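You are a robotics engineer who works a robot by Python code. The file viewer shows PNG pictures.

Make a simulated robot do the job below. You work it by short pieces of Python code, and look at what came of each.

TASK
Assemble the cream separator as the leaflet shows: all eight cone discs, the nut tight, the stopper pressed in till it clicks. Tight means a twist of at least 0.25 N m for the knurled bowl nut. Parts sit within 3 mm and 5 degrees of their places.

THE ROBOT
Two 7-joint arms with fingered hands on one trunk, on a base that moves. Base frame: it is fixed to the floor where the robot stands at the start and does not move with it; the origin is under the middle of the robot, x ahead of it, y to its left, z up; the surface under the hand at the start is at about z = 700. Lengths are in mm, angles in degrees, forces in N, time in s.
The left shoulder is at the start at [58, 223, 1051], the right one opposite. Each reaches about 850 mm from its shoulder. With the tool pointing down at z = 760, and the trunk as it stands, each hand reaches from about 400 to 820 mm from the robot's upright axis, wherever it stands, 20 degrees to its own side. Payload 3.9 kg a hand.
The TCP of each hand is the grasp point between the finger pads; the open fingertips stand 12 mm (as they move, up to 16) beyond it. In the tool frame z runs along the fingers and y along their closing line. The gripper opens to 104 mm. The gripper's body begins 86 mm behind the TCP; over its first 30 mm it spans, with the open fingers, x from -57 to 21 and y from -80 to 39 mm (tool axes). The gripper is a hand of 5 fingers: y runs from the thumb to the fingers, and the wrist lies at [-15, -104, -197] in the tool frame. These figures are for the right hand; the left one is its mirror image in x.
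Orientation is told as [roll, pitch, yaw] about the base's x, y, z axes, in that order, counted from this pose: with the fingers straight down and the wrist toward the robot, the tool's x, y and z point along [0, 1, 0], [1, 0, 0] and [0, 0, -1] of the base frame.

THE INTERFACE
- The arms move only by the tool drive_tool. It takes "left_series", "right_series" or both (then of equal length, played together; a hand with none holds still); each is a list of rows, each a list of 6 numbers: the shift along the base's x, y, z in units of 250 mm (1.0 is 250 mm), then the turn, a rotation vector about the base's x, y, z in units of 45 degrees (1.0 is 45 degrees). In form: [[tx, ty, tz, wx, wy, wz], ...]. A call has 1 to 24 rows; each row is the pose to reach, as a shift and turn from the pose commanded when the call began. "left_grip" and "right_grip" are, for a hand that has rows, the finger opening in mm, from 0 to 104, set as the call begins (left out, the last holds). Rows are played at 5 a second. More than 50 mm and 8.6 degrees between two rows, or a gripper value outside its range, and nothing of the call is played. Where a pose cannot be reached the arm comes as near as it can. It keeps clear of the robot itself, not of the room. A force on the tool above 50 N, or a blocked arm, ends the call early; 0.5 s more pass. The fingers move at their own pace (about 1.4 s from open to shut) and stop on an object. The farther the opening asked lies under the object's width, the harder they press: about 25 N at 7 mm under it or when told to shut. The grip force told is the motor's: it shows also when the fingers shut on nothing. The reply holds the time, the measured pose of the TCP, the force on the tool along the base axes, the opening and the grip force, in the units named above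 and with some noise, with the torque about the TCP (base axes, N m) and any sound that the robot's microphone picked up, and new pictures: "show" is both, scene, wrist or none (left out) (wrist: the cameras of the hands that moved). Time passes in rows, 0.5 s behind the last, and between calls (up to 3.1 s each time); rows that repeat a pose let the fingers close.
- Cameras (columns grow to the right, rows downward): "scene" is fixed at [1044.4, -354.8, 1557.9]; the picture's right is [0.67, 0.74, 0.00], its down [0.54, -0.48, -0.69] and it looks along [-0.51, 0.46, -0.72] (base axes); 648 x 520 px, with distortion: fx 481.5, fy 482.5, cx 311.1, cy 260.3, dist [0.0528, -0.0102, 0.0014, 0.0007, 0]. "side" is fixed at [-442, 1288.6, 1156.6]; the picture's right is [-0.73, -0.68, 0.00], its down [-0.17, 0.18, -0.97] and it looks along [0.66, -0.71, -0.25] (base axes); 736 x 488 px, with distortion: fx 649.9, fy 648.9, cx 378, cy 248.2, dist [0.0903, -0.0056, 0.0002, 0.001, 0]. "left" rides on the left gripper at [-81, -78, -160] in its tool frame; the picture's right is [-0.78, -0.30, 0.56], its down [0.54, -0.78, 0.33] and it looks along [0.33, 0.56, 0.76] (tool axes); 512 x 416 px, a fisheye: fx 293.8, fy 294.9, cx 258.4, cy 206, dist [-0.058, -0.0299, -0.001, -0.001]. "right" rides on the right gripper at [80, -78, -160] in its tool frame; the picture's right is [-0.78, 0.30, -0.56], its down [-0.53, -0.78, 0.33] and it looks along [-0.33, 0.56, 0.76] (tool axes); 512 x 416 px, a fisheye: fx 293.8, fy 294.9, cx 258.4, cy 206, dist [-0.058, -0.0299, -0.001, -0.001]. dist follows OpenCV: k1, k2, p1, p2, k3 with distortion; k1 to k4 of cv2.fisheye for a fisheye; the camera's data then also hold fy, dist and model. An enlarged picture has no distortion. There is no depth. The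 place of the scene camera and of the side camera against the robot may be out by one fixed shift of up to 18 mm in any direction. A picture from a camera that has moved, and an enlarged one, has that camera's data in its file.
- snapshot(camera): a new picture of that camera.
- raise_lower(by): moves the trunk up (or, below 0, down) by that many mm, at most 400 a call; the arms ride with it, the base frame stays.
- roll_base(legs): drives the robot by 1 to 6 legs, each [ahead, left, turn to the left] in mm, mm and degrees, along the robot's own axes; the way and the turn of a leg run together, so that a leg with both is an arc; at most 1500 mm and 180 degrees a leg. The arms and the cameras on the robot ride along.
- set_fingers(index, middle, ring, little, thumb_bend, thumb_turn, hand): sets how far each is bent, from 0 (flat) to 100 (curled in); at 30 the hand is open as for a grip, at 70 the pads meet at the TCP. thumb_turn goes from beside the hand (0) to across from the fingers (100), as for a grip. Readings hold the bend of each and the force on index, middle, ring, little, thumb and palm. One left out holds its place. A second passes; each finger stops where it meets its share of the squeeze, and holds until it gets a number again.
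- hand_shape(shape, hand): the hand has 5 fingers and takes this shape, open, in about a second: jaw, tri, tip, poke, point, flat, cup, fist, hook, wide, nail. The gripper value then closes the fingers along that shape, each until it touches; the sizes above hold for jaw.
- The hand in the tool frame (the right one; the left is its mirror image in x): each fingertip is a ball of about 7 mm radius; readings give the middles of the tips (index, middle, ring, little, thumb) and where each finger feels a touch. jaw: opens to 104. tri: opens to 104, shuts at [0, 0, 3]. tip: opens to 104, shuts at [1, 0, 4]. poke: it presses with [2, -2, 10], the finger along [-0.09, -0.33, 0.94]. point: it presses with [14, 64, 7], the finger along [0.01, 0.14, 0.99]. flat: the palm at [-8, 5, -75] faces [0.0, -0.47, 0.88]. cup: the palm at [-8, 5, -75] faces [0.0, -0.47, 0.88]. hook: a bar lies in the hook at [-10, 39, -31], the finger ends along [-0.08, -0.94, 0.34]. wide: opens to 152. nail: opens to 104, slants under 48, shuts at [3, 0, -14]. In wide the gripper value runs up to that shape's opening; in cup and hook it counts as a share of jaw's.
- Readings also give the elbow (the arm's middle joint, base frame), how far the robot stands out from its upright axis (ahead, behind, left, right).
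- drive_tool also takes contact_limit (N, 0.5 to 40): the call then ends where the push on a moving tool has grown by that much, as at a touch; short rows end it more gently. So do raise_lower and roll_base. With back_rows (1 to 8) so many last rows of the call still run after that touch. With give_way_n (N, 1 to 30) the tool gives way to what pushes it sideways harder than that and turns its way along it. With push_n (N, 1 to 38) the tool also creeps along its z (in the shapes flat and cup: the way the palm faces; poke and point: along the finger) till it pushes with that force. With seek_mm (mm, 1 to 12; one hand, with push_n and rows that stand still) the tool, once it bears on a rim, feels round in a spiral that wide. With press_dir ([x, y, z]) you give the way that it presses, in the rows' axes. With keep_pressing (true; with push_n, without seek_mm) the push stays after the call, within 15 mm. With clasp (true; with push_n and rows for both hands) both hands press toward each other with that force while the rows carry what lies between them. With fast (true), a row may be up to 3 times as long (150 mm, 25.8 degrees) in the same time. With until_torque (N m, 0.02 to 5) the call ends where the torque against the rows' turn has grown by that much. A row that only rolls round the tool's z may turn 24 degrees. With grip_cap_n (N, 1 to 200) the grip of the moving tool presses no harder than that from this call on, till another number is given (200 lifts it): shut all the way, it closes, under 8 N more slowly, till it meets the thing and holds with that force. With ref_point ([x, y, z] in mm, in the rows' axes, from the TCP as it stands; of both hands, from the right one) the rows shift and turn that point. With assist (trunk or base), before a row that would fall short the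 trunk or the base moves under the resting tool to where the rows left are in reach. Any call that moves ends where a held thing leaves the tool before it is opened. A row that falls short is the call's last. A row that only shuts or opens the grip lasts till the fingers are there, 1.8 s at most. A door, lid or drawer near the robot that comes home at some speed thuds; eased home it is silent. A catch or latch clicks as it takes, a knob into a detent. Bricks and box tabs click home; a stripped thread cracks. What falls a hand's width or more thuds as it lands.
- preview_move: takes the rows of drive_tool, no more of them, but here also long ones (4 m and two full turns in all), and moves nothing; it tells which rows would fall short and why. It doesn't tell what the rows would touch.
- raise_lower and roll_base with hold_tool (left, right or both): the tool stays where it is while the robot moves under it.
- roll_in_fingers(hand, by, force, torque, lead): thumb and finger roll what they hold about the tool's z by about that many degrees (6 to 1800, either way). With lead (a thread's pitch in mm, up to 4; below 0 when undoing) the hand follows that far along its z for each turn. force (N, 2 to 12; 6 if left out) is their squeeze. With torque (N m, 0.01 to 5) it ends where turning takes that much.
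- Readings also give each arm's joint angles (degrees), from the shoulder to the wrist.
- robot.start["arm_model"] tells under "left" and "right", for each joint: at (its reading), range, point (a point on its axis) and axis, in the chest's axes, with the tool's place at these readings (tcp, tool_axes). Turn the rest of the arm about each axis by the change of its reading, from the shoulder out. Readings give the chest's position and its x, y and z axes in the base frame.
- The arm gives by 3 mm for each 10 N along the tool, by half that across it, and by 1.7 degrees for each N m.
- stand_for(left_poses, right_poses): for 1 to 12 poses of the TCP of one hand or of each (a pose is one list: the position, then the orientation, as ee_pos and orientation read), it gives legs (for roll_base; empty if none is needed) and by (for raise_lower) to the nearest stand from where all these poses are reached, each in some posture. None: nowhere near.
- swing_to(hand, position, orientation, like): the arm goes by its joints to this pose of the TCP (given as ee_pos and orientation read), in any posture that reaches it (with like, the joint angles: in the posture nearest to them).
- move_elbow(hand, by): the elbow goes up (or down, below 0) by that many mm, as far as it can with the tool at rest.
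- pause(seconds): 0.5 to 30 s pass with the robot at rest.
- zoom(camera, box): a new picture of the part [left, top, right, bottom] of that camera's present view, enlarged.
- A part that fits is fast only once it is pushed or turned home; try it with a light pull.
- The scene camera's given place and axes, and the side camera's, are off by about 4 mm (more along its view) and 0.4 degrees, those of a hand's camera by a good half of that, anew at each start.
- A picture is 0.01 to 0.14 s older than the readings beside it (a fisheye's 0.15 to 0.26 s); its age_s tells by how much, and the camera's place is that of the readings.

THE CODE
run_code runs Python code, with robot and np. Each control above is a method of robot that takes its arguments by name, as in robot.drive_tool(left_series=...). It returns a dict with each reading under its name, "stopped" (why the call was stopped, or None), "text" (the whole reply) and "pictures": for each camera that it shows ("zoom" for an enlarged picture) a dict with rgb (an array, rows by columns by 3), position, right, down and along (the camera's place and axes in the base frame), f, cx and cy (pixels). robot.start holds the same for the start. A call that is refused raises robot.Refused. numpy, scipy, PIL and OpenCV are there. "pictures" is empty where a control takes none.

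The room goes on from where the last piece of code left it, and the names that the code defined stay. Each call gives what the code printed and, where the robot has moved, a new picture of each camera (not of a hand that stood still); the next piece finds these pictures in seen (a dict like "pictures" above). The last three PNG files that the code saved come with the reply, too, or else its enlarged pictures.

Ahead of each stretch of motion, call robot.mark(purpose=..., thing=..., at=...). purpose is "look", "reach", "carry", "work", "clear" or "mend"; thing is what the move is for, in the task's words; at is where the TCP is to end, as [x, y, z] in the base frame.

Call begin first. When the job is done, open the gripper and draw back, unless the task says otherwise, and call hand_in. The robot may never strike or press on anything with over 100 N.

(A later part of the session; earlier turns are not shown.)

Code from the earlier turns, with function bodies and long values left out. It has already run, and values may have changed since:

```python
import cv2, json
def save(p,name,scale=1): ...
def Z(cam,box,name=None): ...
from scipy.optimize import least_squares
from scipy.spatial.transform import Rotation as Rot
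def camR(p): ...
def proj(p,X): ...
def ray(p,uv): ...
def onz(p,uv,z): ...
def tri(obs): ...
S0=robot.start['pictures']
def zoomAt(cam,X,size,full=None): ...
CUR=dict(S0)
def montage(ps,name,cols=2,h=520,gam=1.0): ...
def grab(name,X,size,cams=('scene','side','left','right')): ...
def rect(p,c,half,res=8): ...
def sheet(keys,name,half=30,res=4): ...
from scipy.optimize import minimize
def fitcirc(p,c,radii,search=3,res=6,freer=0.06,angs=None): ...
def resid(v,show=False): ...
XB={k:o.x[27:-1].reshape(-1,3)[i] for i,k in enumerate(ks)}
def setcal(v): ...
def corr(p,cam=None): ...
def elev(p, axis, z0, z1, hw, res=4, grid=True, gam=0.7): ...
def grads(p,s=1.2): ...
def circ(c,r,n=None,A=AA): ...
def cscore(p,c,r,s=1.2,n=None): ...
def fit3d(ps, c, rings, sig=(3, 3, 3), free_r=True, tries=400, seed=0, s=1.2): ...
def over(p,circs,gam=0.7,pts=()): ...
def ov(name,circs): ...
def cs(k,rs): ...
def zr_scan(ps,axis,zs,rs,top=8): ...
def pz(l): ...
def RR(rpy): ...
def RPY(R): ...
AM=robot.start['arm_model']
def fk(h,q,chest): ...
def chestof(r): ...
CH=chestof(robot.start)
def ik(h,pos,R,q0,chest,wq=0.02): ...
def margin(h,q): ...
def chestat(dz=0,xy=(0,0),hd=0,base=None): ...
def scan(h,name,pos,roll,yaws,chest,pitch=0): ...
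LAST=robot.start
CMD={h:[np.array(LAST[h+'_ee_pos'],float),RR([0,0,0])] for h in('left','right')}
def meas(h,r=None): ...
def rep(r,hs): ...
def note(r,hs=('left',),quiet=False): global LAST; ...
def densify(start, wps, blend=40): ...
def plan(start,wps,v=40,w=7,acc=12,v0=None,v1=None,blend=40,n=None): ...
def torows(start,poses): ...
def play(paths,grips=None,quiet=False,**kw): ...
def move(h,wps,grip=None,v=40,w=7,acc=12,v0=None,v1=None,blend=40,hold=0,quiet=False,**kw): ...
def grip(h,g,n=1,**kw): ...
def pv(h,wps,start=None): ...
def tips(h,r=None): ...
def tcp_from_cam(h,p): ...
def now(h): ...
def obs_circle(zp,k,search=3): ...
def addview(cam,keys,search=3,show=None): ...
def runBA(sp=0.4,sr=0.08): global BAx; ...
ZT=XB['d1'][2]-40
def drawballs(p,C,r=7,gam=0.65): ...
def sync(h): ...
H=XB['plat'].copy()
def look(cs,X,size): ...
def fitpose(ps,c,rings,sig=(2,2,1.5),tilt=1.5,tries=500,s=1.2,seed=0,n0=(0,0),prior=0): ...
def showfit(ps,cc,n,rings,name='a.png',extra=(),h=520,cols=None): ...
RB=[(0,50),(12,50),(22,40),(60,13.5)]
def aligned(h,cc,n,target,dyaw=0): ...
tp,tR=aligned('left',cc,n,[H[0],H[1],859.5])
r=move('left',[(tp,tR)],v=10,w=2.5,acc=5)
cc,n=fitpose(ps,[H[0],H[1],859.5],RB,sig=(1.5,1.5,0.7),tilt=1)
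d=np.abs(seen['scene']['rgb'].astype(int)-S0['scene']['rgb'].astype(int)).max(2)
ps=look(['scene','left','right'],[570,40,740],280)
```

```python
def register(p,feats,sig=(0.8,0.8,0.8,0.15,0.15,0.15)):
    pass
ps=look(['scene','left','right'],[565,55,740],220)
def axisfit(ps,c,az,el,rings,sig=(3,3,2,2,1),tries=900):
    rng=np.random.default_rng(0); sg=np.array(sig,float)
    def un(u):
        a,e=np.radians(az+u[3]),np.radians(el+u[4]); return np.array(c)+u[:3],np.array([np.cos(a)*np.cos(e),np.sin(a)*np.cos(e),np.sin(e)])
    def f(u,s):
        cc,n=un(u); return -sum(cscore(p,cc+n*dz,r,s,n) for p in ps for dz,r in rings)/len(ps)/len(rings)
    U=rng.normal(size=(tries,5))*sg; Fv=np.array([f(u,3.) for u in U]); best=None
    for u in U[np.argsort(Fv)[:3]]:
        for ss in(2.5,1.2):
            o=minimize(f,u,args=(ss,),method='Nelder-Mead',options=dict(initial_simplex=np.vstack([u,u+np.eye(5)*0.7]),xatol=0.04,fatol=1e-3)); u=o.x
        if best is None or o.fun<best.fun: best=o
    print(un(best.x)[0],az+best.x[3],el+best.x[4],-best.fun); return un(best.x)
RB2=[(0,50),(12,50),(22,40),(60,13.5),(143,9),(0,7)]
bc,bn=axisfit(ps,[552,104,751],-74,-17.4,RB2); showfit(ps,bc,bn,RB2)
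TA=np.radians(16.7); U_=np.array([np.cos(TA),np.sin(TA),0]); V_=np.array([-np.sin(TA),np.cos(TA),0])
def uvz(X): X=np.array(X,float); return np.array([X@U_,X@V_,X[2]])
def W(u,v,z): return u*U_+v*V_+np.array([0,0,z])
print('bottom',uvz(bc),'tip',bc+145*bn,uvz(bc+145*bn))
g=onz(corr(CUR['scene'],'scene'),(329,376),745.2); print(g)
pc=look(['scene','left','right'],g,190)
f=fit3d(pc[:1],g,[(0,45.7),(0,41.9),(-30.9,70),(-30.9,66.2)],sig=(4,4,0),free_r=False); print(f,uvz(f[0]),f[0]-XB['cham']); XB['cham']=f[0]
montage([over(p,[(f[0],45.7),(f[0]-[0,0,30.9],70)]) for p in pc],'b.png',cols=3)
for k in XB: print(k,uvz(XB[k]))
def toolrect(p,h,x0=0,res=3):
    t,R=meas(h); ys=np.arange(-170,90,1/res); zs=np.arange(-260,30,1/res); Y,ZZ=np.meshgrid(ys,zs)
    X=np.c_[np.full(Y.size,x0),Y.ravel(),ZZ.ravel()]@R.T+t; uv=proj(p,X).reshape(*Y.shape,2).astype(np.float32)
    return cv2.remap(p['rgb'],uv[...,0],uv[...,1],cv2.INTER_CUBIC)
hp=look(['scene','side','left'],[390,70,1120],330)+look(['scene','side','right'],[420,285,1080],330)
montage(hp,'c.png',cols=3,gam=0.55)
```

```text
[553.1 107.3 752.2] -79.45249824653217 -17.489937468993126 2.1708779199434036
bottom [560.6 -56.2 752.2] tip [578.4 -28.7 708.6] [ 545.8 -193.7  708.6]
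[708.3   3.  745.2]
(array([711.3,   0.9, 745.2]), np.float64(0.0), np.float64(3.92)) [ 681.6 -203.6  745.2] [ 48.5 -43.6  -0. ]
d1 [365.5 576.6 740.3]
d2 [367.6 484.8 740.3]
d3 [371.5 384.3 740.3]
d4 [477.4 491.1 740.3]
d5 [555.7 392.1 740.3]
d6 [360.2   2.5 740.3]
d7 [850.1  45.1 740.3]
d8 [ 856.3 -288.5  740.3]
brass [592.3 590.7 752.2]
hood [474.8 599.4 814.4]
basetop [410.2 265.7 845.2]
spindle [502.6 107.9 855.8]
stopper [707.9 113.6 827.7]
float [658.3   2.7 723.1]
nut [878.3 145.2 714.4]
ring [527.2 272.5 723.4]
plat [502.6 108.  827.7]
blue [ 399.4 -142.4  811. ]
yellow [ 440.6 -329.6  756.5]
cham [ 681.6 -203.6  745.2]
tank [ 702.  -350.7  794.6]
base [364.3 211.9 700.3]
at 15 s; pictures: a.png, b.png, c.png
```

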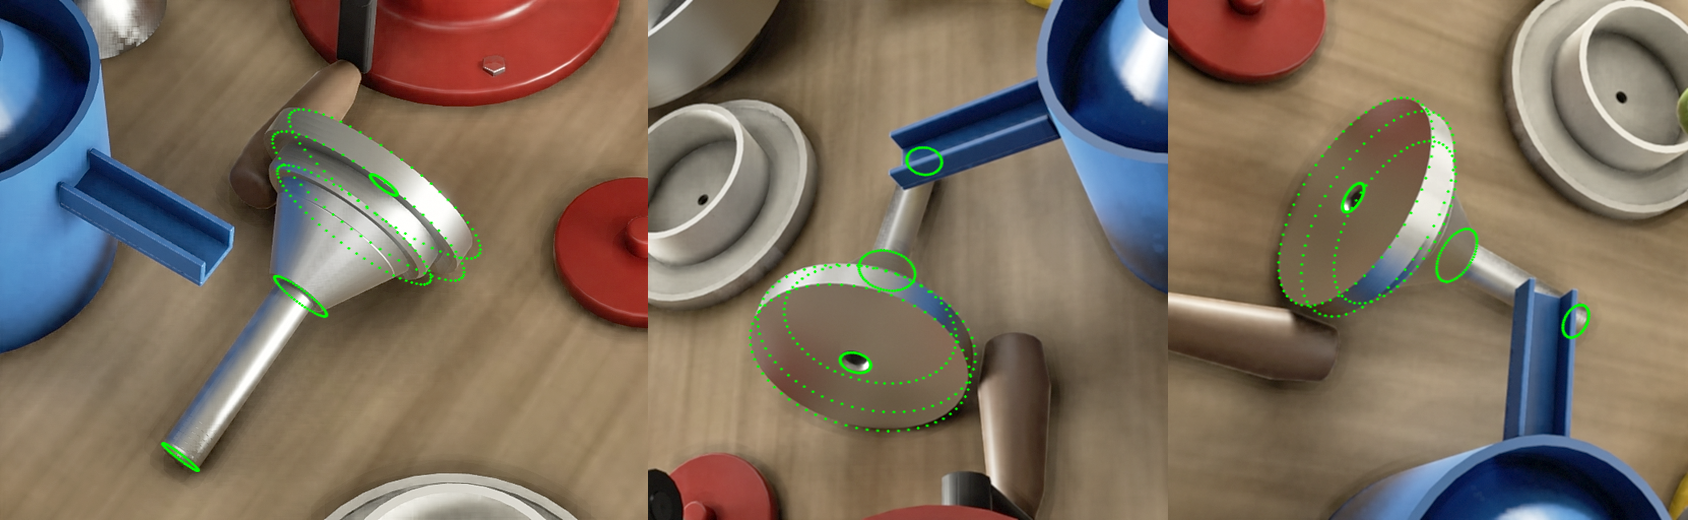

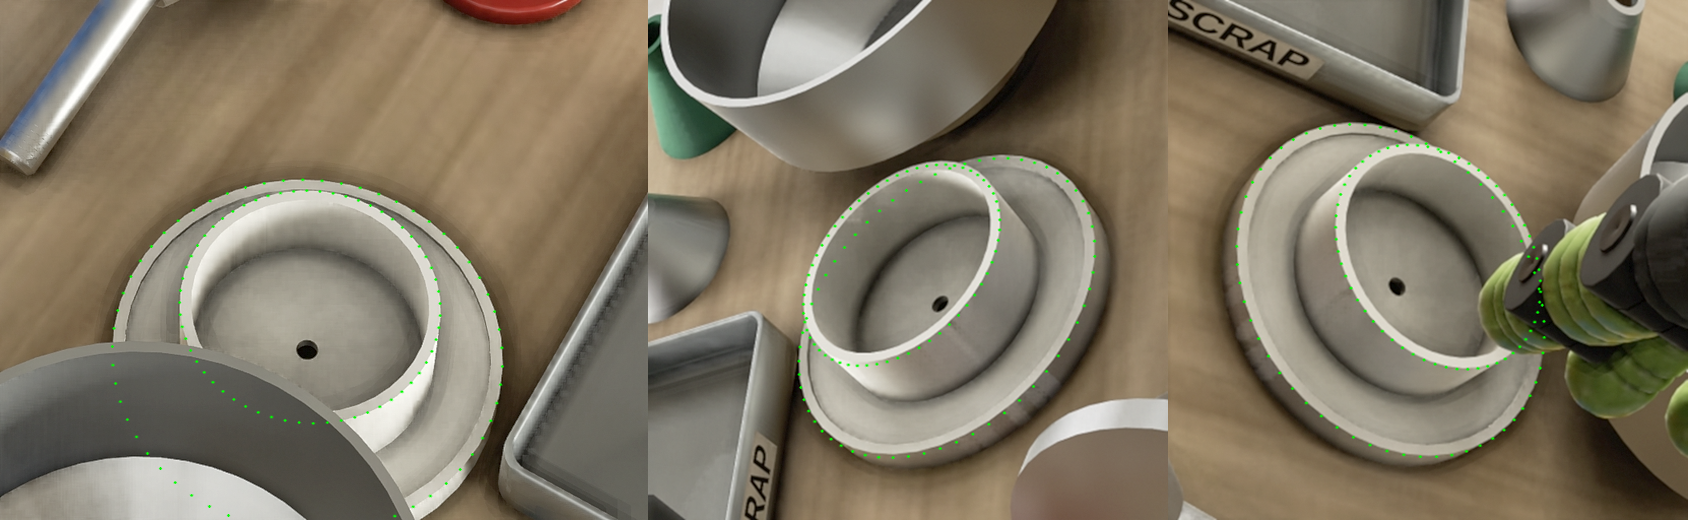

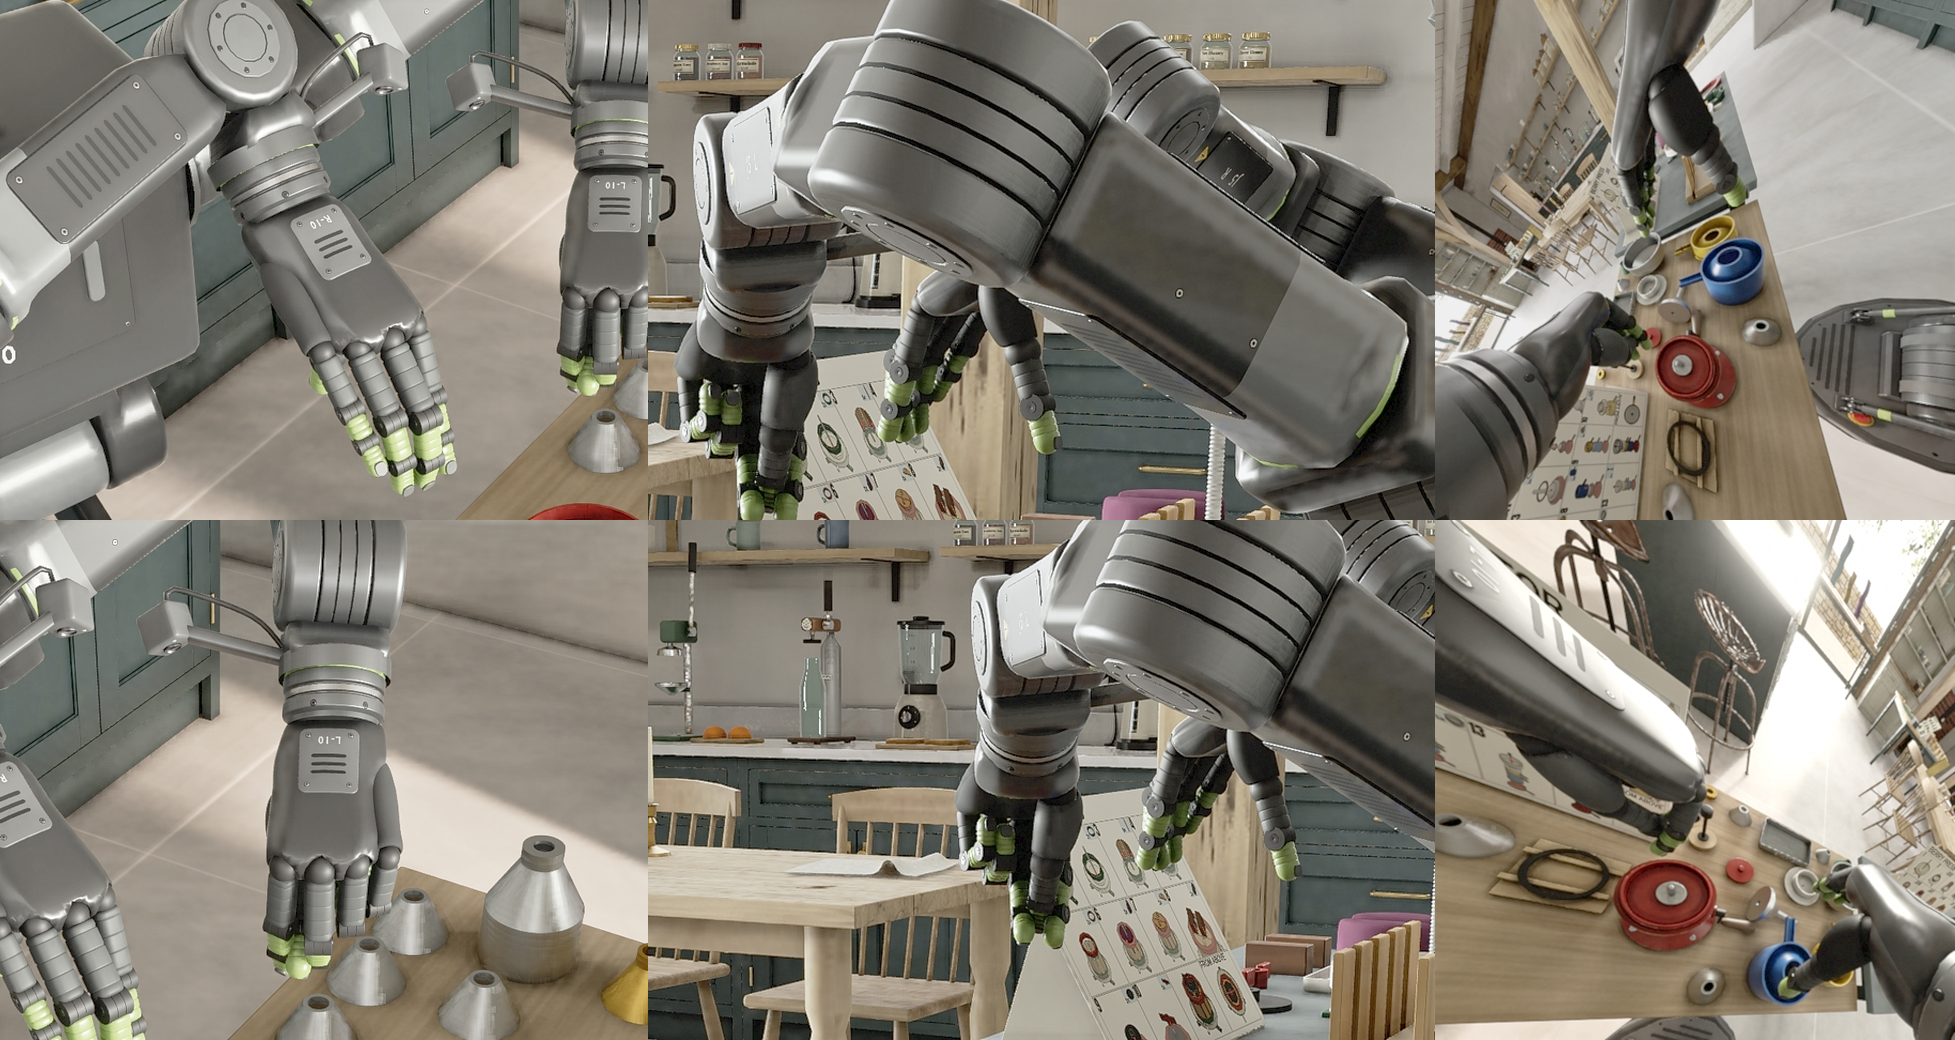

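```python
# hand model (right-hand tool frame); list of (a,b,r) capsules
def handcaps(h,width=104,shape='jaw',tips_=None):
    o=(width/2+7); f=min(width,152)/104
    T={'jaw':[[6,o,3.5],[-11,o,4],[-28,o,0],[-43,o-1,-12-7*min(f,1)]],
       'tri':[[9,o,3.5],[-9,o,4],[-25,-7,-55],[-36,-8,-62]],
       'tip':[[1,o,3.5],[-10,-7,-52],[-25,-7,-55],[-36,-8,-62]],
       'wide':[[6,o,3.5-17*max(0,(width-104)/48)],[-11,o,4-17*max(0,(width-104)/48)],[-28,o,-17*max(0,(width-104)/48)],[-43,o-3,-19-17*max(0,(width-104)/48)]]}[shape]
    T=np.array(T+[[0,-o,2-(17*max(0,(width-104)/48))]],float)
    if tips_ is not None: T=np.array(tips_,float)*([-1,1,1] if h=='left' else 1)
    MCP=np.array([[12,24,-76],[-9,28,-74],[-29,22,-76],[-48,15,-81]],float); L=[(47,47),(48,50),(47,48),(42,40)]
    caps=[]
    for i in range(4):
        a,t=MCP[i],T[i]; d=t-a; D=np.linalg.norm(d); l1,l2=L[i]
        e=d/D; nrm=np.cross(e,[1,0,0]); nrm/=np.linalg.norm(nrm)
        if nrm[1]+nrm[2]<0: nrm=-nrm
        if D<70: l2=32
        D=min(D,l1+l2-1); s=(l1*l1-l2*l2+D*D)/(2*D); pip=a+e*s+nrm*np.sqrt(max(l1*l1-s*s,0))*0.85
        mid=(pip+t)/2+nrm*4
        caps+=[(a,pip,9),(pip,mid,8),(mid,t,7.3)]
    cmc=np.array([3,-32,-92.]); t=T[4]; mc=np.array([1,-38-0.2*(o-7),-52.]); ip=np.array([t[0],t[1]*0.78-16,t[2]-21])
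    caps+=[(cmc,mc,15),(mc,ip,10),(ip,t,7.5)]
    for x,x2 in[(8,2),(-15,-15),(-42,-32)]: caps.append((np.array([x,17 if x>-40 else 9,-84.]),np.array([x2,-38,-112.]),15 if x>-40 else 15))
    caps.append((np.array([-30,-15,-92.]),np.array([-25,-35,-105.]),20))
    caps+=[(np.array([-15,-58,-136.]),np.array([-15,-80,-165.]),34),(np.array([-15,-104,-197.]),np.array([-15,-104,-197.]),50),(np.array([85,-86,-171.]),np.array([85,-86,-171.]),24),(np.array([-15,-72,-155.]),np.array([80,-82,-168.]),9)]
    m=np.array([-1,1,1]) if h=='left' else np.ones(3)
    return [(a*m,b*m,r) for a,b,r in caps]
def capspheres(caps,step=8):
    S=[]
    for a,b,r in caps:
        n=max(1,int(np.linalg.norm(b-a)/step))
        S+=[np.r_[a+(b-a)*t,r] for t in np.linspace(0,1,n+1)]
    return np.array(S)
def handsph(h,pos,R,width=104,shape='jaw',tips_=None):
    S=capspheres(handcaps(h,width,shape,tips_)); S[:,:3]=S[:,:3]@R.T+pos; return S
def drawsph(p,S,gam=0.55):
    im=(255*(p['rgb']/255.)**gam).astype(np.uint8).copy(); M=np.zeros(im.shape[:2],np.uint8)
    for s in S:
        d=s[:3]-p['position']
        if d@p['along']<30: continue
        q=proj(p,circ(s[:3],s[3],d))[::6]
        if np.all(np.abs(q)<5000): cv2.fillConvexPoly(M,q.round().astype(np.int32),255)
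    e=cv2.morphologyEx(M,cv2.MORPH_GRADIENT,np.ones((2,2),np.uint8))>0; im[e]=(255,0,255); return im
SR=handsph('right',*meas('right'),104,'jaw'); SL=handsph('left',*meas('left'),0,'tri',LAST['left_fingertips'])
montage([drawsph(p,SR) for p in hp[:3]]+[drawsph(p,SL) for p in hp[3:]],'a.png',cols=3)
sp=look(['scene','side','left'],[525,5,785],110); montage(sp,'b.png',cols=3,gam=.7)
```

```text
at 15 s; pictures: a.png, b.png
```

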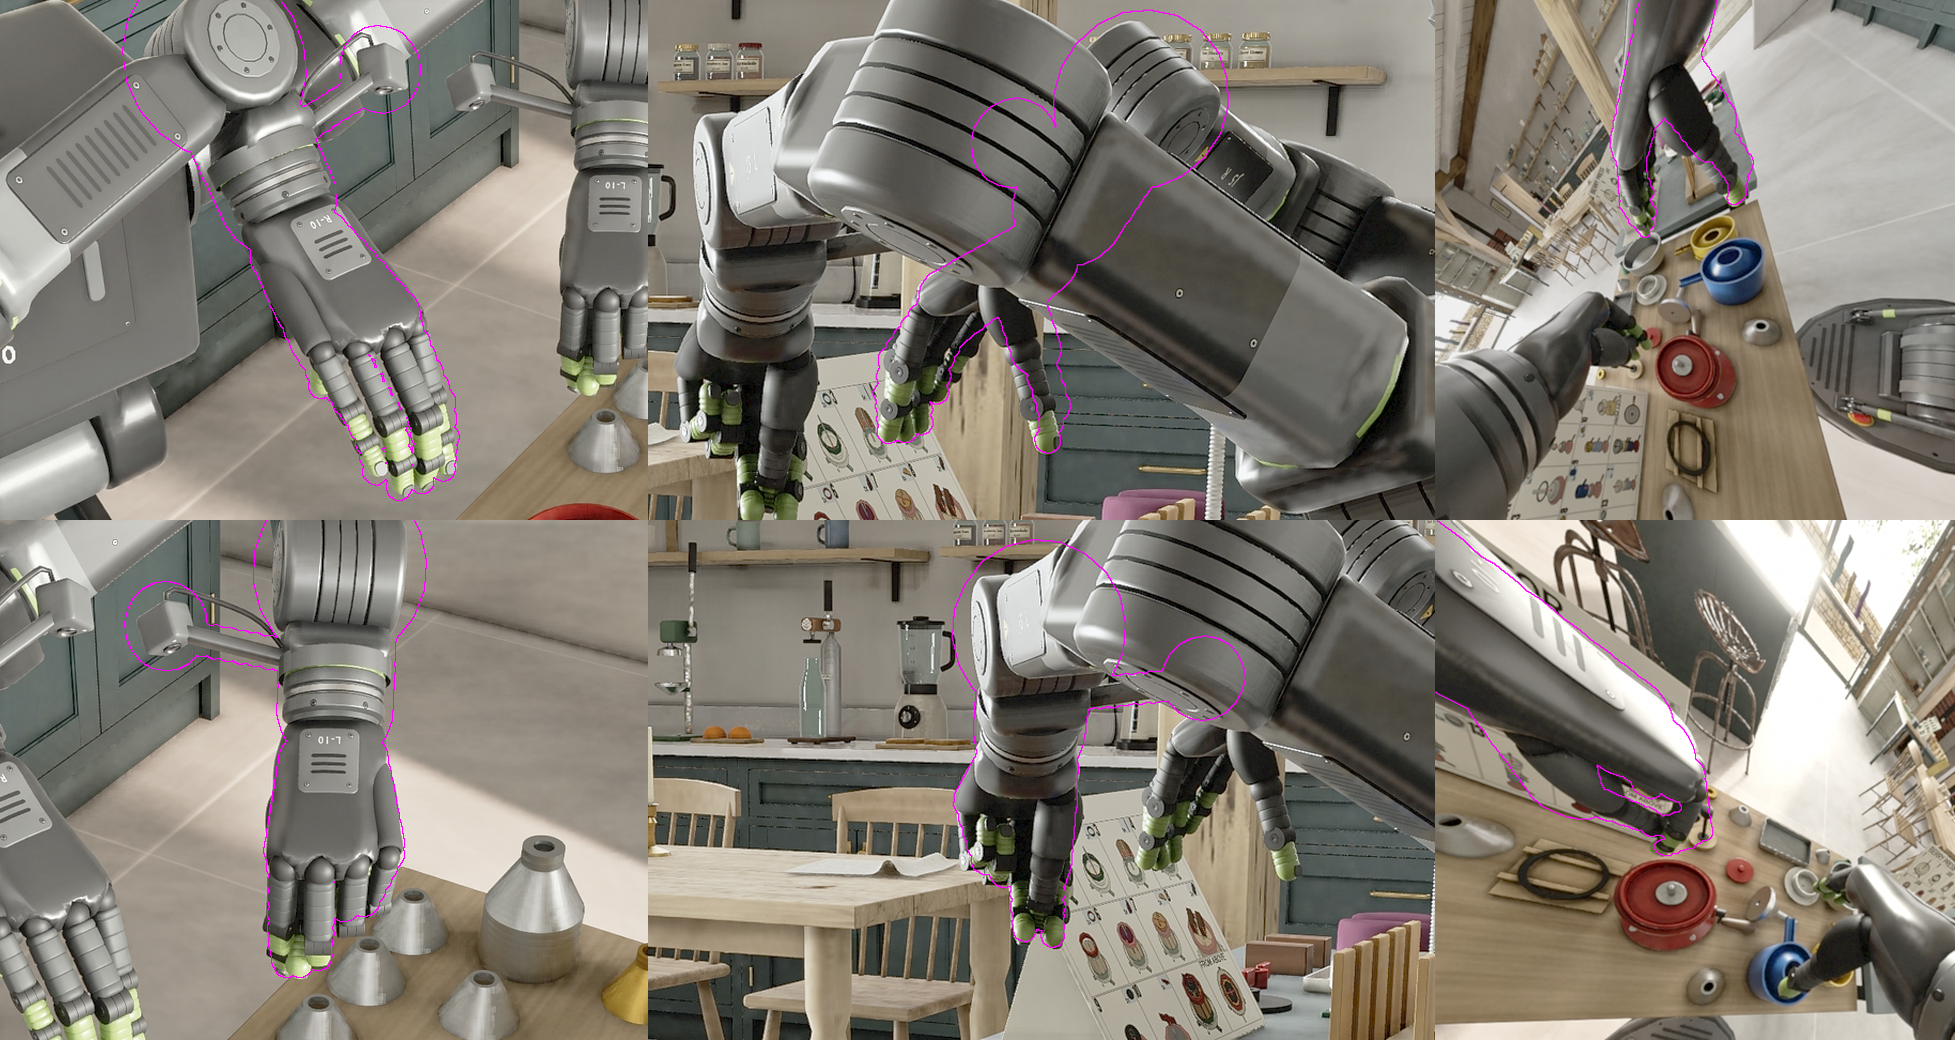

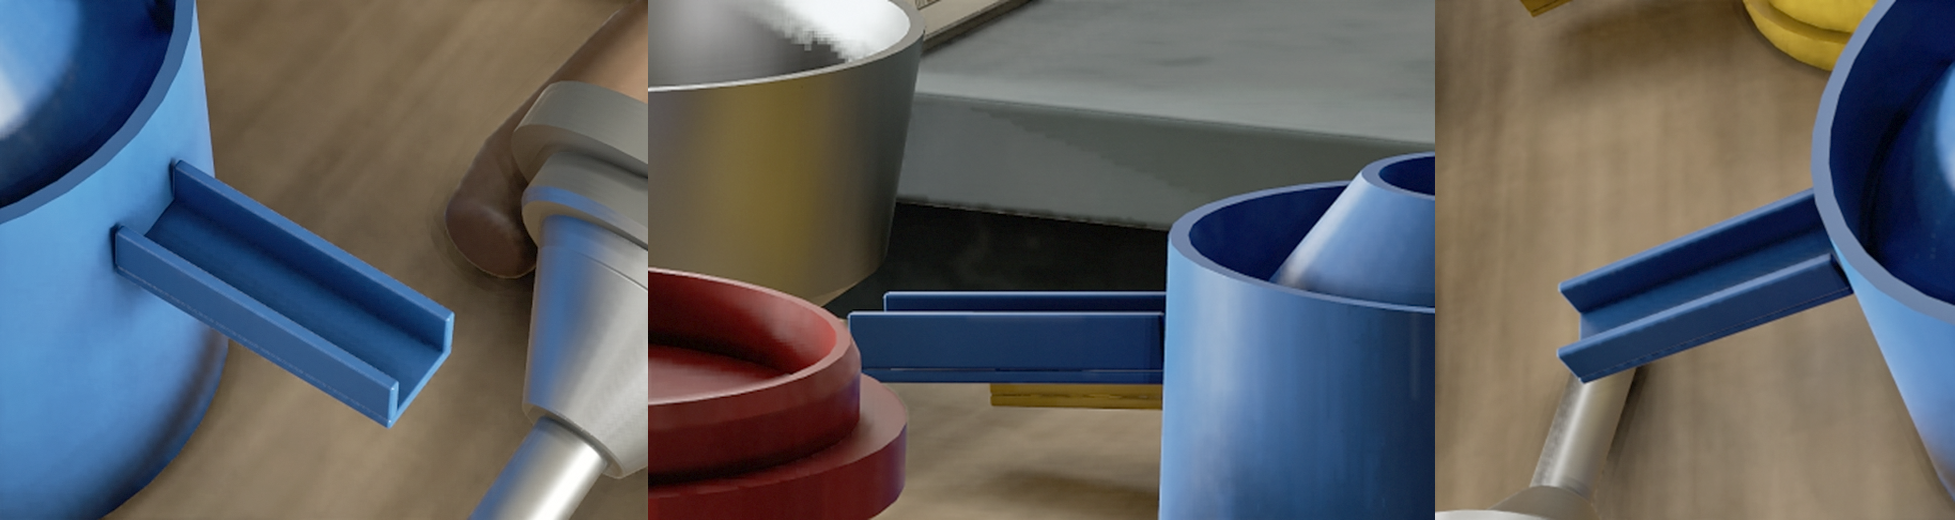

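```python
from scipy.spatial import cKDTree
s=486/520
cl=tri([(sp[0],(454,313)),(sp[1],((849-648)*s,312*s))]); cr=tri([(sp[0],(389,384)),(sp[1],((885-648)*s,292*s))]); print(cl,cr)
m=(cl[0]+cr[0])/2; d=m-XB['blue']; SPB=np.degrees(np.arctan2(d[1],d[0])); print('spout az',SPB,'len',np.hypot(*d[:2]),'w',np.linalg.norm(cl[0]-cr[0]),uvz(cl[0]),uvz(cr[0]))
print('root',tri([(sp[0],(180,159)),(sp[1],((1161-648)*s,312*s))]))
def rev(c,prof,n=None,step=3):
    P=[]
    for (r0,h0),(r1,h1) in zip(prof[:-1],prof[1:]):
        for t in np.linspace(0,1,max(2,int(np.hypot(r1-r0,h1-h0)/step)+1)):
            r=r0+(r1-r0)*t; h=h0+(h1-h0)*t; A=np.linspace(0,2*np.pi,max(1,int(2*np.pi*r/step)),endpoint=False)
            P.append(circ(np.array(c,float)+(np.array([0,0,1.]) if n is None else n)*h,r,n,A))
    return np.vstack(P)
def quad(a,b,c,step=4):
    a,b,c=map(np.array,(a,b,c)); s=np.linspace(0,1,int(np.linalg.norm(b-a)/step)+2); t=np.linspace(0,1,int(np.linalg.norm(c-a)/step)+2)
    return (a+s[:,None,None]*(b-a)+t[None,:,None]*(c-a)).reshape(-1,3)
def spout(c,az,z0,z1,L=135):
    d=np.array([np.cos(np.radians(az)),np.sin(np.radians(az)),0]); e=np.array([-d[1],d[0],0]); c=np.array([c[0],c[1],0.])
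    return np.vstack([quad(c+d*60+e*y+[0,0,z0],c+d*L+e*y+[0,0,z0],c+d*60+e*y+[0,0,z1],2.5) for y in(-12,-6,0,6,12)])
PROF=dict(disc=[(36.5,0),(13.5,40),(9.5,40)],brass=[(36.5,0),(13.5,40),(13.5,52),(9.5,52)],hood=[(45.3,0),(45.3,53),(19,99),(19,114),(9.5,114)],
 base=[(0,0),(50,0),(50,12),(40,12),(40,22),(33,22),(13.5,60),(9,60),(9,143),(7,145),(0,145)],
 housing=[(82,0),(82,8),(50,22),(46,85),(69,108),(69,119.5),(60.5,119.5),(60.5,131),(58,133.7),(55.4,133.7),(55.4,119),(20,119),(20,127.4),(5,127.4),(5,150),(3,155.5)],
 blue=[(64.3,0),(64.3,110.7),(60.8,110.7),(60.8,80),(26.2,124.6),(22.7,124.6)],yellow=[(69,0),(69,14),(65,14),(65,55.5),(61,55.5),(61,15),(27,41),(22.6,41)],
 cham=[(70,0),(70,14),(66,14),(66,11),(45.7,11),(45.7,45),(41.9,45),(41.9,11.5),(0,11.5)],tank=[(50,0),(50,10),(86,33),(92.2,94.3),(89,94.3),(83,33),(45,12),(0,12)],
 float_=[(38.5,0),(38.5,12),(8,12),(8,22.7),(0,22.7)],stopper=[(13,20),(13,25),(4.5,25),(4.5,105),(13,105),(13,127.5),(0,127.5)],stand=[(32,0),(32,20),(0,20)],nut=[(19,0),(19,14),(9.5,14)],ring=[(48.3,0),(48.3,5),(41.3,5),(41.3,0)])
def ft(k): return np.array([XB[k][0],XB[k][1],ZT])
OB={k:rev(ft(k),PROF['disc']) for k in XB if k[0]=='d'}
for k in('brass','hood','blue','yellow','cham','tank','stopper','nut'): OB[k]=rev(ft(k),PROF[k])
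OB['float']=rev(ft('float'),PROF['float_']); OB['stand']=rev(ft('stopper'),PROF['stand']); OB['housing']=rev(ft('plat'),PROF['housing'])
OB['ring']=rev(XB['ring']-[0,0,5],PROF['ring'])
OB['bspout']=spout(XB['blue'],SPB,m[2]-15,m[2]); OB['yspout']=spout(XB['yellow'],13,722,738)
OB['crank']=np.vstack([rev(W(503,58,776),[(15,0),(15,28),(9,28),(9,46),(0,46)],-V_),rev(W(497,14,725),[(8,0),(13,30),(13,70),(10,82),(0,82)],-V_),rev(W(499,18,716),[(8,0),(8,60)])])
sh=np.array([-3.2,1.3,0.8]); LTL,LTR,LBR=np.array([602.7,801.1,963.3])+sh,np.array([714.6,398.3,965])+sh,np.array([578,358.3,705.2])+sh
OB['leaflet']=np.vstack([quad(LBR,LTR,LBR+LTL-LTR,6),quad(W(uvz(LBR)[0],uvz(LBR)[1],703),W(845,uvz(LBR)[1],703),W(uvz(LBR)[0],605,703),8),quad(W(730,245,703),W(800,245,703),W(730,245,850),6)])
OB['tray']=np.vstack([quad(W(765,-215,z),W(883,-215,z),W(765,-28,z),6) for z in(728,)])
OB['green']=rev([935,-131,ZT],PROF['brass'])
OB['ringstand']=quad(W(478,222,718),W(578,222,718),W(478,322,718),30)[:0]
del OB['ringstand']
OB['base']=rev(bc,PROF['base'],bn)
TREE={}
def clear(S,skip=(),top=4,extra=None):
    out=[('table',float(np.min(S[:,2]-S[:,3]-ZT)),int(np.argmin(S[:,2]-S[:,3])))]
    for k,P in {**OB,**(extra or {})}.items():
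        if k in skip: continue
        if k not in TREE or TREE[k][0] is not P: TREE[k]=(P,cKDTree(P))
        d=TREE[k][1].query(S[:,:3])[0]-S[:,3]; out.append((k,float(d.min()),int(d.argmin())))
    return sorted(out,key=lambda t:t[1])[:top]
def fmt(c): return ' '.join('%s:%.0f'%(k,d) for k,d,i in c)
def armsph(P): return capspheres([(P[3],P[5],42),(P[1],P[3],50),(P[3],P[3],72)],20)
yawb=np.degrees(np.arctan2(bn[1],bn[0]))+90
for hh in(115,125,132):
  for lean in(17,25,32,40):
    for pit in(0,12):
        R=RR([lean,0,yawb]); R=Rot.from_rotvec(np.radians(-pit)*bn).as_matrix()@R
        p=bc+bn*hh-R[:,2]*3
        S=handsph('left',p,R,34,'jaw'); qq,e1,e2,P=ik('left',p,R,LAST['left_joint angles'],CH)
        print(hh,lean,pit,p,RPY(R),fmt(clear(S,('base',))),'| ik %.0f'%e1,qq,'elb',P[3],fmt(clear(armsph(P),top=2)))
```

```text
(array([548.8,  29.5, 784.8]), array([0.1, 0.1])) (array([554.9,   8.2, 784.7]), array([0.7, 0.7]))
spout az 17.49011626805841 len 134.5955285487297 w 22.081416205616705 [ 534.2 -129.5  784.8] [ 533.8 -151.6  784.7]
root (array([483.2,   9.2, 792.1]), array([0.1, 0.1]))
115 17 0 [573.3  -1.4 720.5] [17.   0.  10.5] table:8 bspout:10 blue:22 cham:26 | ik 127 [-66.  147.   57.4 111.   50.3 -55.8  97.3] elb [ 334.9  387.  1110.1] housing:109 blue:144
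115 17 12 [574.   -1.3 720.4] [17.4 11.4 14.2] table:3 bspout:14 cham:20 blue:45 | ik 129 [-66.  147.   58.9 107.2  63.5 -54.8  91.3] elb [ 335.   386.7 1110.6] housing:116 crank:154
115 25 0 [573.4  -1.8 720.3] [25.   0.  10.5] table:7 bspout:17 blue:23 cham:25 | ik 138 [-66.  147.   58.3 111.6  50.8 -59.6  92.8] elb [ 334.9  386.8 1110.4] housing:114 blue:146
115 25 12 [574.   -1.6 720.3] [25.4 11.4 14.2] table:2 cham:18 bspout:20 blue:47 | ik 140 [-66.  147.   59.8 107.8  63.2 -58.6  87.1] elb [ 335.   386.6 1110.9] housing:121 blue:157
115 32 0 [573.5  -2.1 720.2] [32.   0.  10.5] table:6 bspout:23 cham:24 blue:26 | ik 147 [-66.  147.   59.  112.2  50.7 -62.8  89. ] elb [ 335.   386.7 1110.6] housing:118 blue:148
115 32 12 [574.1  -2.  720.1] [32.4 11.4 14.2] table:2 cham:17 bspout:24 blue:48 | ik 149 [-66.  147.   60.5 108.5  62.5 -61.8  83.5] elb [ 335.   386.5 1111.1] housing:125 blue:158
115 40 0 [573.5  -2.4 719.9] [40.  -0.  10.5] table:6 cham:23 bspout:30 blue:31 | ik 159 [-66.  147.   59.5 112.9  50.2 -66.3  84.8] elb [ 335.   386.7 1110.8] housing:121 blue:149
115 40 12 [574.1  -2.3 719.9] [40.4 11.4 14.2] table:1 cham:15 bspout:28 yellow:38 | ik 161 [-66.  147.   61.  109.3  61.4 -65.2  79.4] elb [ 335.   386.4 1111.3] housing:128 blue:158
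125 17 0 [575.1 -10.8 717.5] [17.   0.  10.5] table:5 bspout:15 blue:22 cham:24 | ik 134 [-66.  147.   57.3 111.1  50.1 -54.9  97.7] elb [ 334.9  387.  1110.1] housing:109 blue:144
125 17 12 [575.7 -10.6 717.4] [17.4 11.4 14.2] table:0 cham:17 bspout:22 blue:48 | ik 136 [-66.  147.   58.8 107.4  63.2 -53.9  91.8] elb [ 335.   386.8 1110.6] housing:115 crank:154
125 25 0 [575.2 -11.2 717.3] [25.   0.  10.5] table:4 cham:23 bspout:24 blue:25 | ik 144 [-66.  147.   58.3 111.7  50.6 -58.7  93.1] elb [ 334.9  386.8 1110.4] housing:114 blue:146
125 25 12 [575.8 -11.  717.3] [25.4 11.4 14.2] table:-1 cham:16 bspout:30 blue:50 | ik 146 [-66.  147.   59.7 108.   62.9 -57.7  87.6] elb [ 335.   386.6 1110.8] housing:120 blue:156
125 32 0 [575.2 -11.5 717.2] [32.   0.  10.5] table:3 cham:22 blue:30 bspout:32 | ik 154 [-66.  147.   58.9 112.2  50.6 -61.8  89.3] elb [ 335.   386.7 1110.6] housing:118 blue:147
125 32 12 [575.8 -11.3 717.1] [32.4 11.4 14.2] table:-1 cham:15 bspout:34 blue:51 | ik 156 [-66.  147.   60.4 108.6  62.3 -60.8  83.9] elb [ 335.   386.5 1111.1] housing:124 blue:157
125 40 0 [575.3 -11.8 716.9] [40.  -0.  10.5] table:3 cham:21 yellow:29 bspout:34 | ik 165 [-66.  147.   59.5 112.9  50.1 -65.3  85.1] elb [ 335.   386.7 1110.8] housing:121 blue:149
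125 40 12 [575.8 -11.7 716.9] [40.4 11.4 14.2] table:-2 cham:13 yellow:33 bspout:37 | ik 167 [-66.  147.   61.  109.4  61.2 -64.2  79.8] elb [ 335.   386.4 1111.2] housing:127 blue:158
132 17 0 [576.3 -17.3 715.4] [17.   0.  10.5] table:3 bspout:18 blue:22 cham:23 | ik 139 [-66.  147.   57.3 111.1  49.9 -54.3  97.9] elb [ 334.9  387.  1110.1] housing:109 blue:144
132 17 12 [576.9 -17.2 715.3] [17.4 11.4 14.2] table:-2 cham:16 bspout:24 blue:50 | ik 141 [-66.  147.   58.7 107.5  62.9 -53.3  92.2] elb [ 335.   386.8 1110.5] housing:115 blue:154
132 25 0 [576.4 -17.7 715.2] [25.   0.  10.5] table:2 cham:22 blue:27 bspout:28 | ik 149 [-66.  147.   58.2 111.7  50.4 -58.   93.4] elb [ 334.9  386.9 1110.4] housing:114 blue:146
132 25 12 [577.  -17.6 715.2] [25.4 11.4 14.2] table:-3 cham:15 bspout:33 blue:52 | ik 151 [-66.  147.   59.7 108.1  62.7 -57.   87.9] elb [ 335.   386.6 1110.8] housing:120 blue:156
132 32 0 [576.4 -18.  715.1] [32.   0.  10.5] table:1 cham:22 blue:33 bspout:36 | ik 159 [-66.  147.   58.9 112.2  50.4 -61.2  89.6] elb [ 335.   386.8 1110.6] housing:118 blue:147
132 32 12 [577.  -17.9 715. ] [32.4 11.4 14.2] table:-3 cham:15 bspout:40 blue:53 | ik 161 [-66.  147.   60.3 108.7  62.2 -60.1  84.2] elb [ 335.   386.5 1111. ] housing:124 blue:157
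132 40 0 [576.5 -18.4 714.8] [40.  -0.  10.5] table:1 cham:21 yellow:26 bspout:35 | ik 170 [-66.  147.   59.4 112.9  49.9 -64.6  85.3] elb [ 335.   386.7 1110.8] housing:121 blue:148
132 40 12 [577.1 -18.2 714.8] [40.4 11.4 14.2] table:-4 cham:13 yellow:30 bspout:43 | ik 171 [-66.  147.   60.9 109.5  61.1 -63.5  80.1] elb [ 335.   386.5 1111.2] housing:127 blue:158
at 15 s; pictures: none, as the robot has not moved
```

```python
CH=chestof(LAST)
def ike(h,pos,R,ez,chest=None,seeds=None):
    # IK with a wished elbow height
    chest=chest or CH; lo,hi=np.array(AM[h]['range']).T; best=None; sg=1 if h=='left' else -1
    for q0 in seeds or [[15,55,10*sg,110,70*sg,-75*sg,20*sg],[70,15,-40*sg,70,60*sg,-70*sg,60*sg],[100,30,-70*sg,80,120*sg,-70*sg,40*sg]]:
        def f(q):
            P,Rt=fk(h,q,chest); return np.r_[P[-1]-pos,np.degrees(Rot.from_matrix(Rt@R.T).as_rotvec())*4,(P[3][2]-ez)*0.01]
        o=least_squares(f,np.clip(np.array(q0,float),lo+3.1,hi-3.1),bounds=(lo+3,hi-3),max_nfev=60)
        if best is None or o.cost<best.cost-1e-3: best=o
    return best.x,np.linalg.norm(best.fun[:6]),fk(h,best.x,chest)[0]
for lean in(22,):
    R=RR([lean,0,yawb]); p=bc+bn*120-R[:,2]*3
    for ez in(850,900,950,1000,1050,1100):
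        qq,e,P=ike('left',p,R,ez); print(lean,ez,'err %.1f'%e,qq,'elb',P[3],'wr',P[5],fmt(clear(armsph(P),top=2)))
print(robot.stand_for(left_poses=[list(map(float,np.r_[p,22,0,yawb]))])['text'])
pv('left',[([520,120,980],[10,0,0]),(p-R[:,2]*110,R),(p,R)])
```

```text
22 850 err 0.0 [  59.3   -8.7  -55.3   68.5   -7.4 -102.8   49.3] elb [309.7 157.9 850. ] wr [482.6 -84.4 907.4] blue:18 housing:31
22 900 err 0.0 [  71.4   -3.   -75.1   68.5   16.  -101.7   64.1] elb [347.4 186.8 900. ] wr [482.6 -84.4 907.4] housing:18 blue:38
22 950 err 0.0 [ 82.   -1.8 -91.2  68.5  33.7 -96.9  74.6] elb [368.9 193.3 950. ] wr [482.6 -84.4 907.4] blue:50 housing:51
22 1000 err 0.0 [  91.9   -3.3 -106.5   68.5   49.3  -89.7   82.7] elb [ 379.8  185.3 1000. ] wr [482.6 -84.4 907.4] blue:56 bspout:97
22 1050 err 0.0 [ 101.6   -7.7 -122.1   68.4   64.8  -80.1   88.9] elb [ 380.2  162.7 1050. ] wr [482.6 -84.4 907.4] blue:57 bspout:99
22 1100 err 0.0 [ 107.2  -11.9 -132.    68.4   74.6  -73.    91.6] elb [ 374.3  141.4 1078.1] wr [482.6 -84.4 907.4] blue:57 bspout:99
legs: [[75.0, 0.0, 0.0]]
by: 0.0
left hand would fall short: row 8, 9, 10, 11, 12, 13, 14, 15, 16, 17, 18 (row 8: the arm would meet the other arm; short by 20.0 mm and 5.0 degrees; another posture of the arm reaches the last pose; with assist the robot looks for a place from which the rows are in reach)
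left fingertips at the last pose, as now bent (base frame): [[574.0, -16.0, 713.0], [566.0, 0.0, 724.0], [571.0, -10.0, 789.0], [568.0, -1.0, 798.0], [590.0, -8.0, 725.0]]
at 15 s; pictures: scene, side
```

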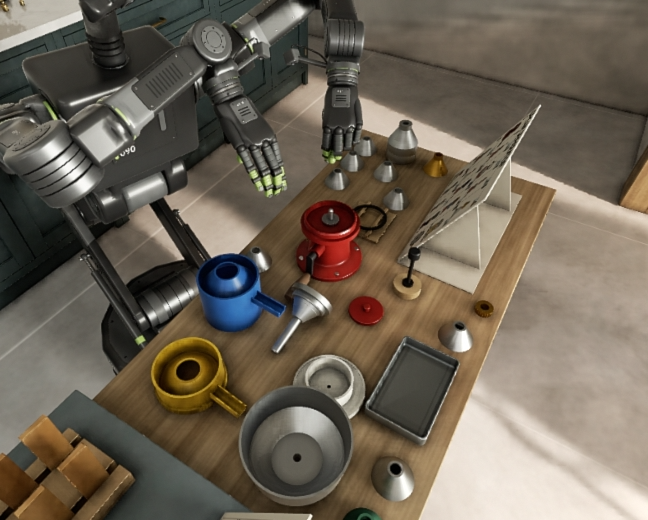

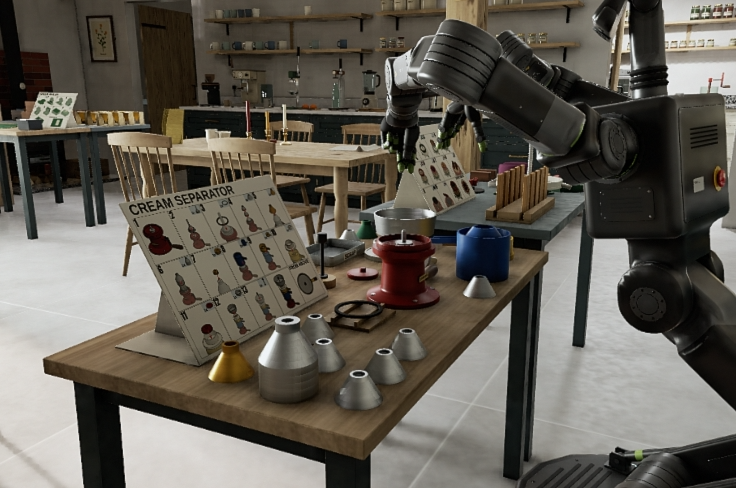

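```python
Rg=RR([22,0,yawb]); pg=bc+bn*120-Rg[:,2]*3
robot.mark(purpose='mend',thing='bowl base',at=[float(x) for x in pg])
r=note(robot.raise_lower(by=90),('left','right')); print(r['chest axes'],r['trunk travel left (down, up)'])
for h in('left','right'): CMD[h]=list(meas(h))
CH=chestof(LAST)
for ez in(950,1000,1050,1100):
    qq,e,P=ike('left',pg,Rg,ez); print(ez,'err %.1f'%e,qq,'elb',P[3],'wr',P[5],fmt(clear(armsph(P),top=2)))
def pv2(wl,wr):
    pl=plan(CMD['left'],wl,n=24); pr=plan(CMD['right'],wr,n=24)
    print(robot.preview_move(left_series=torows(CMD['left'],pl),right_series=torows(CMD['right'],pr))['text'])
pv2([([500,170,1000],[5,0,-10]),(pg-Rg[:,2]*130,Rg),(pg,Rg)],[([440,-330,1060],[10,0,20])])
```

```text
t=17.1 stopped=None
 left pos [451.1, 246.2, 1078.0] rpy [1.1, -4.0, -45.4] (cmd [448.7 247.6 989.3] [  1.   -4.2 -45.2]) F [0.2, 0.2, 0.9] T [0.0, 0.0, -0.01] w 0.0 gf 25.4
   ff [0.0, 0.1, 0.0, 0.1, 0.1, 0.0] q [-24.7, 119.2, 36.2, 112.4, 121.8, -44.0, -11.8] elbow [122.0, 501.9, 1291.4]
 right pos [430.2, 76.1, 1115.9] rpy [0.0, 0.1, 0.0] (cmd [ 430.3   75.7 1027.2] [0. 0. 0.]) F [-0.1, 0.1, 0.5] T [0.02, 0.03, 0.0] w 103.8 gf 0.0
   ff [0.0, 0.0, 0.0, 0.0, 0.0, 0.0] q [116.8, 6.7, -83.8, 98.2, -102.7, 96.3, -89.9] elbow [326.0, -244.6, 1280.7]
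 chest [-10.9, 1.3, 1148.9] []
[[0.9982, -0.0001, -0.0608], [0.0, 1.0, -0.0018], [0.0608, 0.0018, 0.9982]] [-264.0, 127.0]
950 err 0.0 [ 52.9 -13.  -58.5  44.5  -7.4 -83.1  55.9] elb [274.2 131.6 950. ] wr [482.6 -84.4 907.4] blue:48 bspout:96
1000 err 0.0 [ 66.1  -9.5 -91.1  44.5  25.3 -80.8  70.5] elb [ 311.8  148.3 1000. ] wr [482.6 -84.4 907.4] blue:55 bspout:98
1050 err 0.0 [  76.6  -12.1 -116.6   44.5   50.4  -73.8   79.7] elb [ 328.4  136.2 1046.8] wr [482.6 -84.4 907.4] blue:57 bspout:99
1100 err 0.0 [  80.8  -14.6 -128.    44.5   61.6  -69.4   82.8] elb [ 330.6  124.1 1066.5] wr [482.6 -84.4 907.4] blue:57 bspout:99
left hand would fall short: row 11, 12, 13, 14, 15, 16, 17, 18, 19, 20, 21, 22, 23, 24 (row 11: joint 1, 2 at its end (1 is at the shoulder); short by 17.0 mm and 2.0 degrees; another posture of the arm reaches the last pose; with assist the robot looks for a place from which the rows are in reach)
left fingertips at the last pose, as now bent (base frame): [[571.0, -15.0, 714.0], [563.0, 1.0, 725.0], [568.0, -8.0, 790.0], [565.0, 0.0, 800.0], [588.0, -7.0, 726.0]]
right fingertips at the last pose, as now bent (base frame): [[491.0, -304.0, 1060.0], [498.0, -319.0, 1056.0], [504.0, -336.0, 1057.0], [508.0, -353.0, 1073.0], [383.0, -350.0, 1060.0]]
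at 17 s; pictures: scene, right, left, side
```

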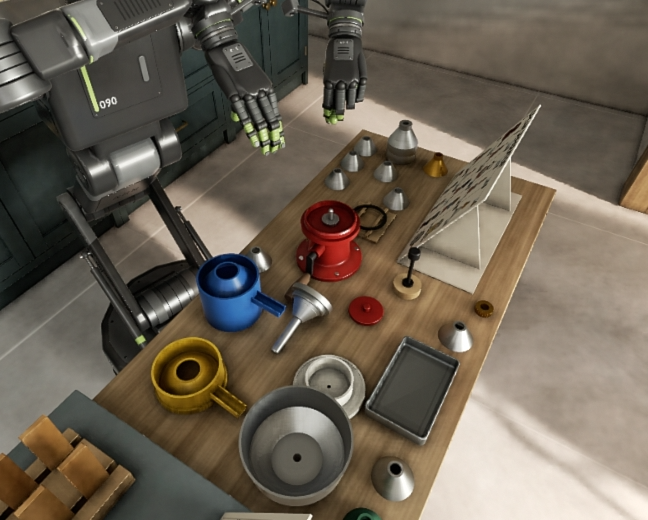

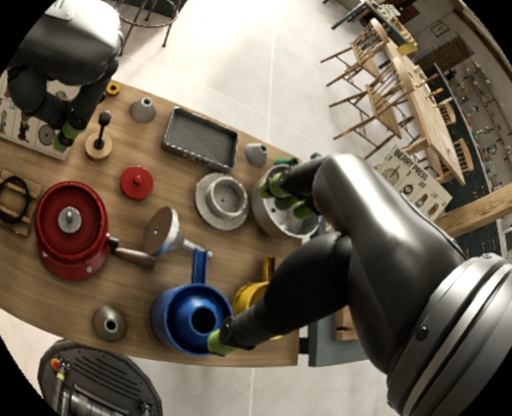

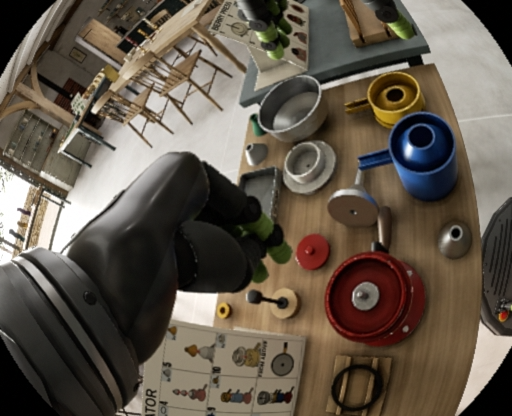

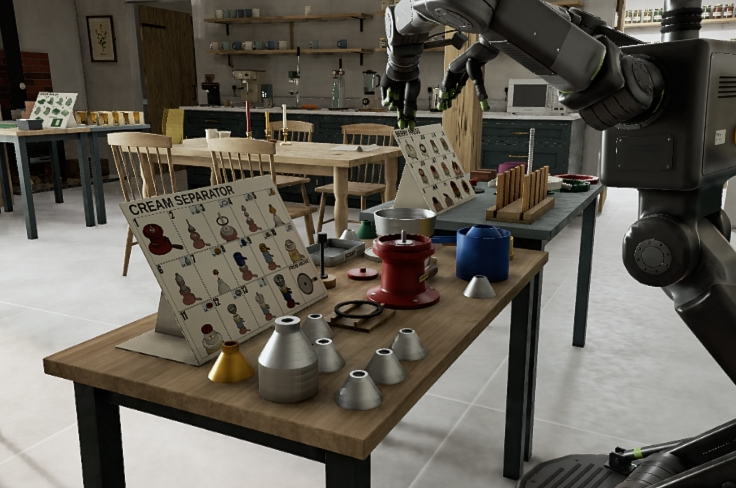

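```python
addview('left',['d6','plat','nut','d8'],4); addview('right',['d6','plat','nut','d7','d8'],4)
oldX={k:v.copy() for k,v in XB.items()}
o=runBA(0.8,0.12)
dW=XB['plat']-oldX['plat']; print(dW)
pre=np.array([582,-35,950.])
qq,e,P=ike('left',pre,Rg,1150); print(qq,e,P[3])
for t in np.linspace(0,1,6):
    p=pg-Rg[:,2]*110*t; print(p,fmt(clear(handsph('left',p,Rg,36,'jaw'))))
```

```text
d6 [2.98, 0.02] [13.41, 9.33] 4.66
plat [2.86, -0.4] [19.9] 3.23
nut [1.24, -1.35] [18.82, 9.22] 4.38
d8 [-1.0, 1.06] [13.31, 9.25] 3.88
d6 [1.34, -0.87] [13.41, 9.22] 4.47
plat [1.56, -1.36] [19.99] 2.93
nut [1.72, -2.88] [18.92, 9.22] 3.74
d7 [1.33, -2.6] [13.47, 9.27] 4.83
d8 [0.05, -2.59] [13.41, 9.29] 3.81
cost 18.093294099604112 moved [1.4, -2.44, -0.38] [0.003, -0.005, 0.04]
[[1.79, -1.69, 1.12, -0.17, 0.08, -0.34], [1.54, -0.18, 0.25, 0.36, 0.15, -0.25], [0.41, 1.14, -2.55, -0.03, -0.09, -0.07], [0.93, 1.46, 0.72, -0.13, -0.05, -0.11]]
[[0.14, -0.54, -0.42, -0.07, 0.04, 0.02], [0.27, -0.06, 0.88, -0.08, 0.04, 0.06], [-0.6, 0.41, 2.02, 0.05, -0.01, 0.01], [0.51, 0.26, -1.92, 0.01, -0.05, -0.05], [-0.16, 0.23, -0.79, 0.05, -0.05, -0.09]]
[ 1.5 -2.7 -0.3]
[ 94.1  -8.3 -93.   57.8  51.  -96.9  67.4] 2.717735626938984e-12 [ 349.2  154.9 1150. ]
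[574.3  -6.3 718.9] table:6 base:9 bspout:19 blue:23
[575.8 -14.4 739.3] base:16 bspout:22 table:26 cham:37
[577.3 -22.5 759.7] bspout:26 base:34 blue:41 table:47
[578.8 -30.6 780.1] bspout:32 blue:47 base:53 cham:63
[580.3 -38.7 800.5] bspout:42 blue:53 tank:73 base:74
[581.8 -46.8 820.9] bspout:58 blue:62 tank:80 cham:91
at 17 s; pictures: 227_zoom.png, 228_zoom.png, 229_zoom.png
```

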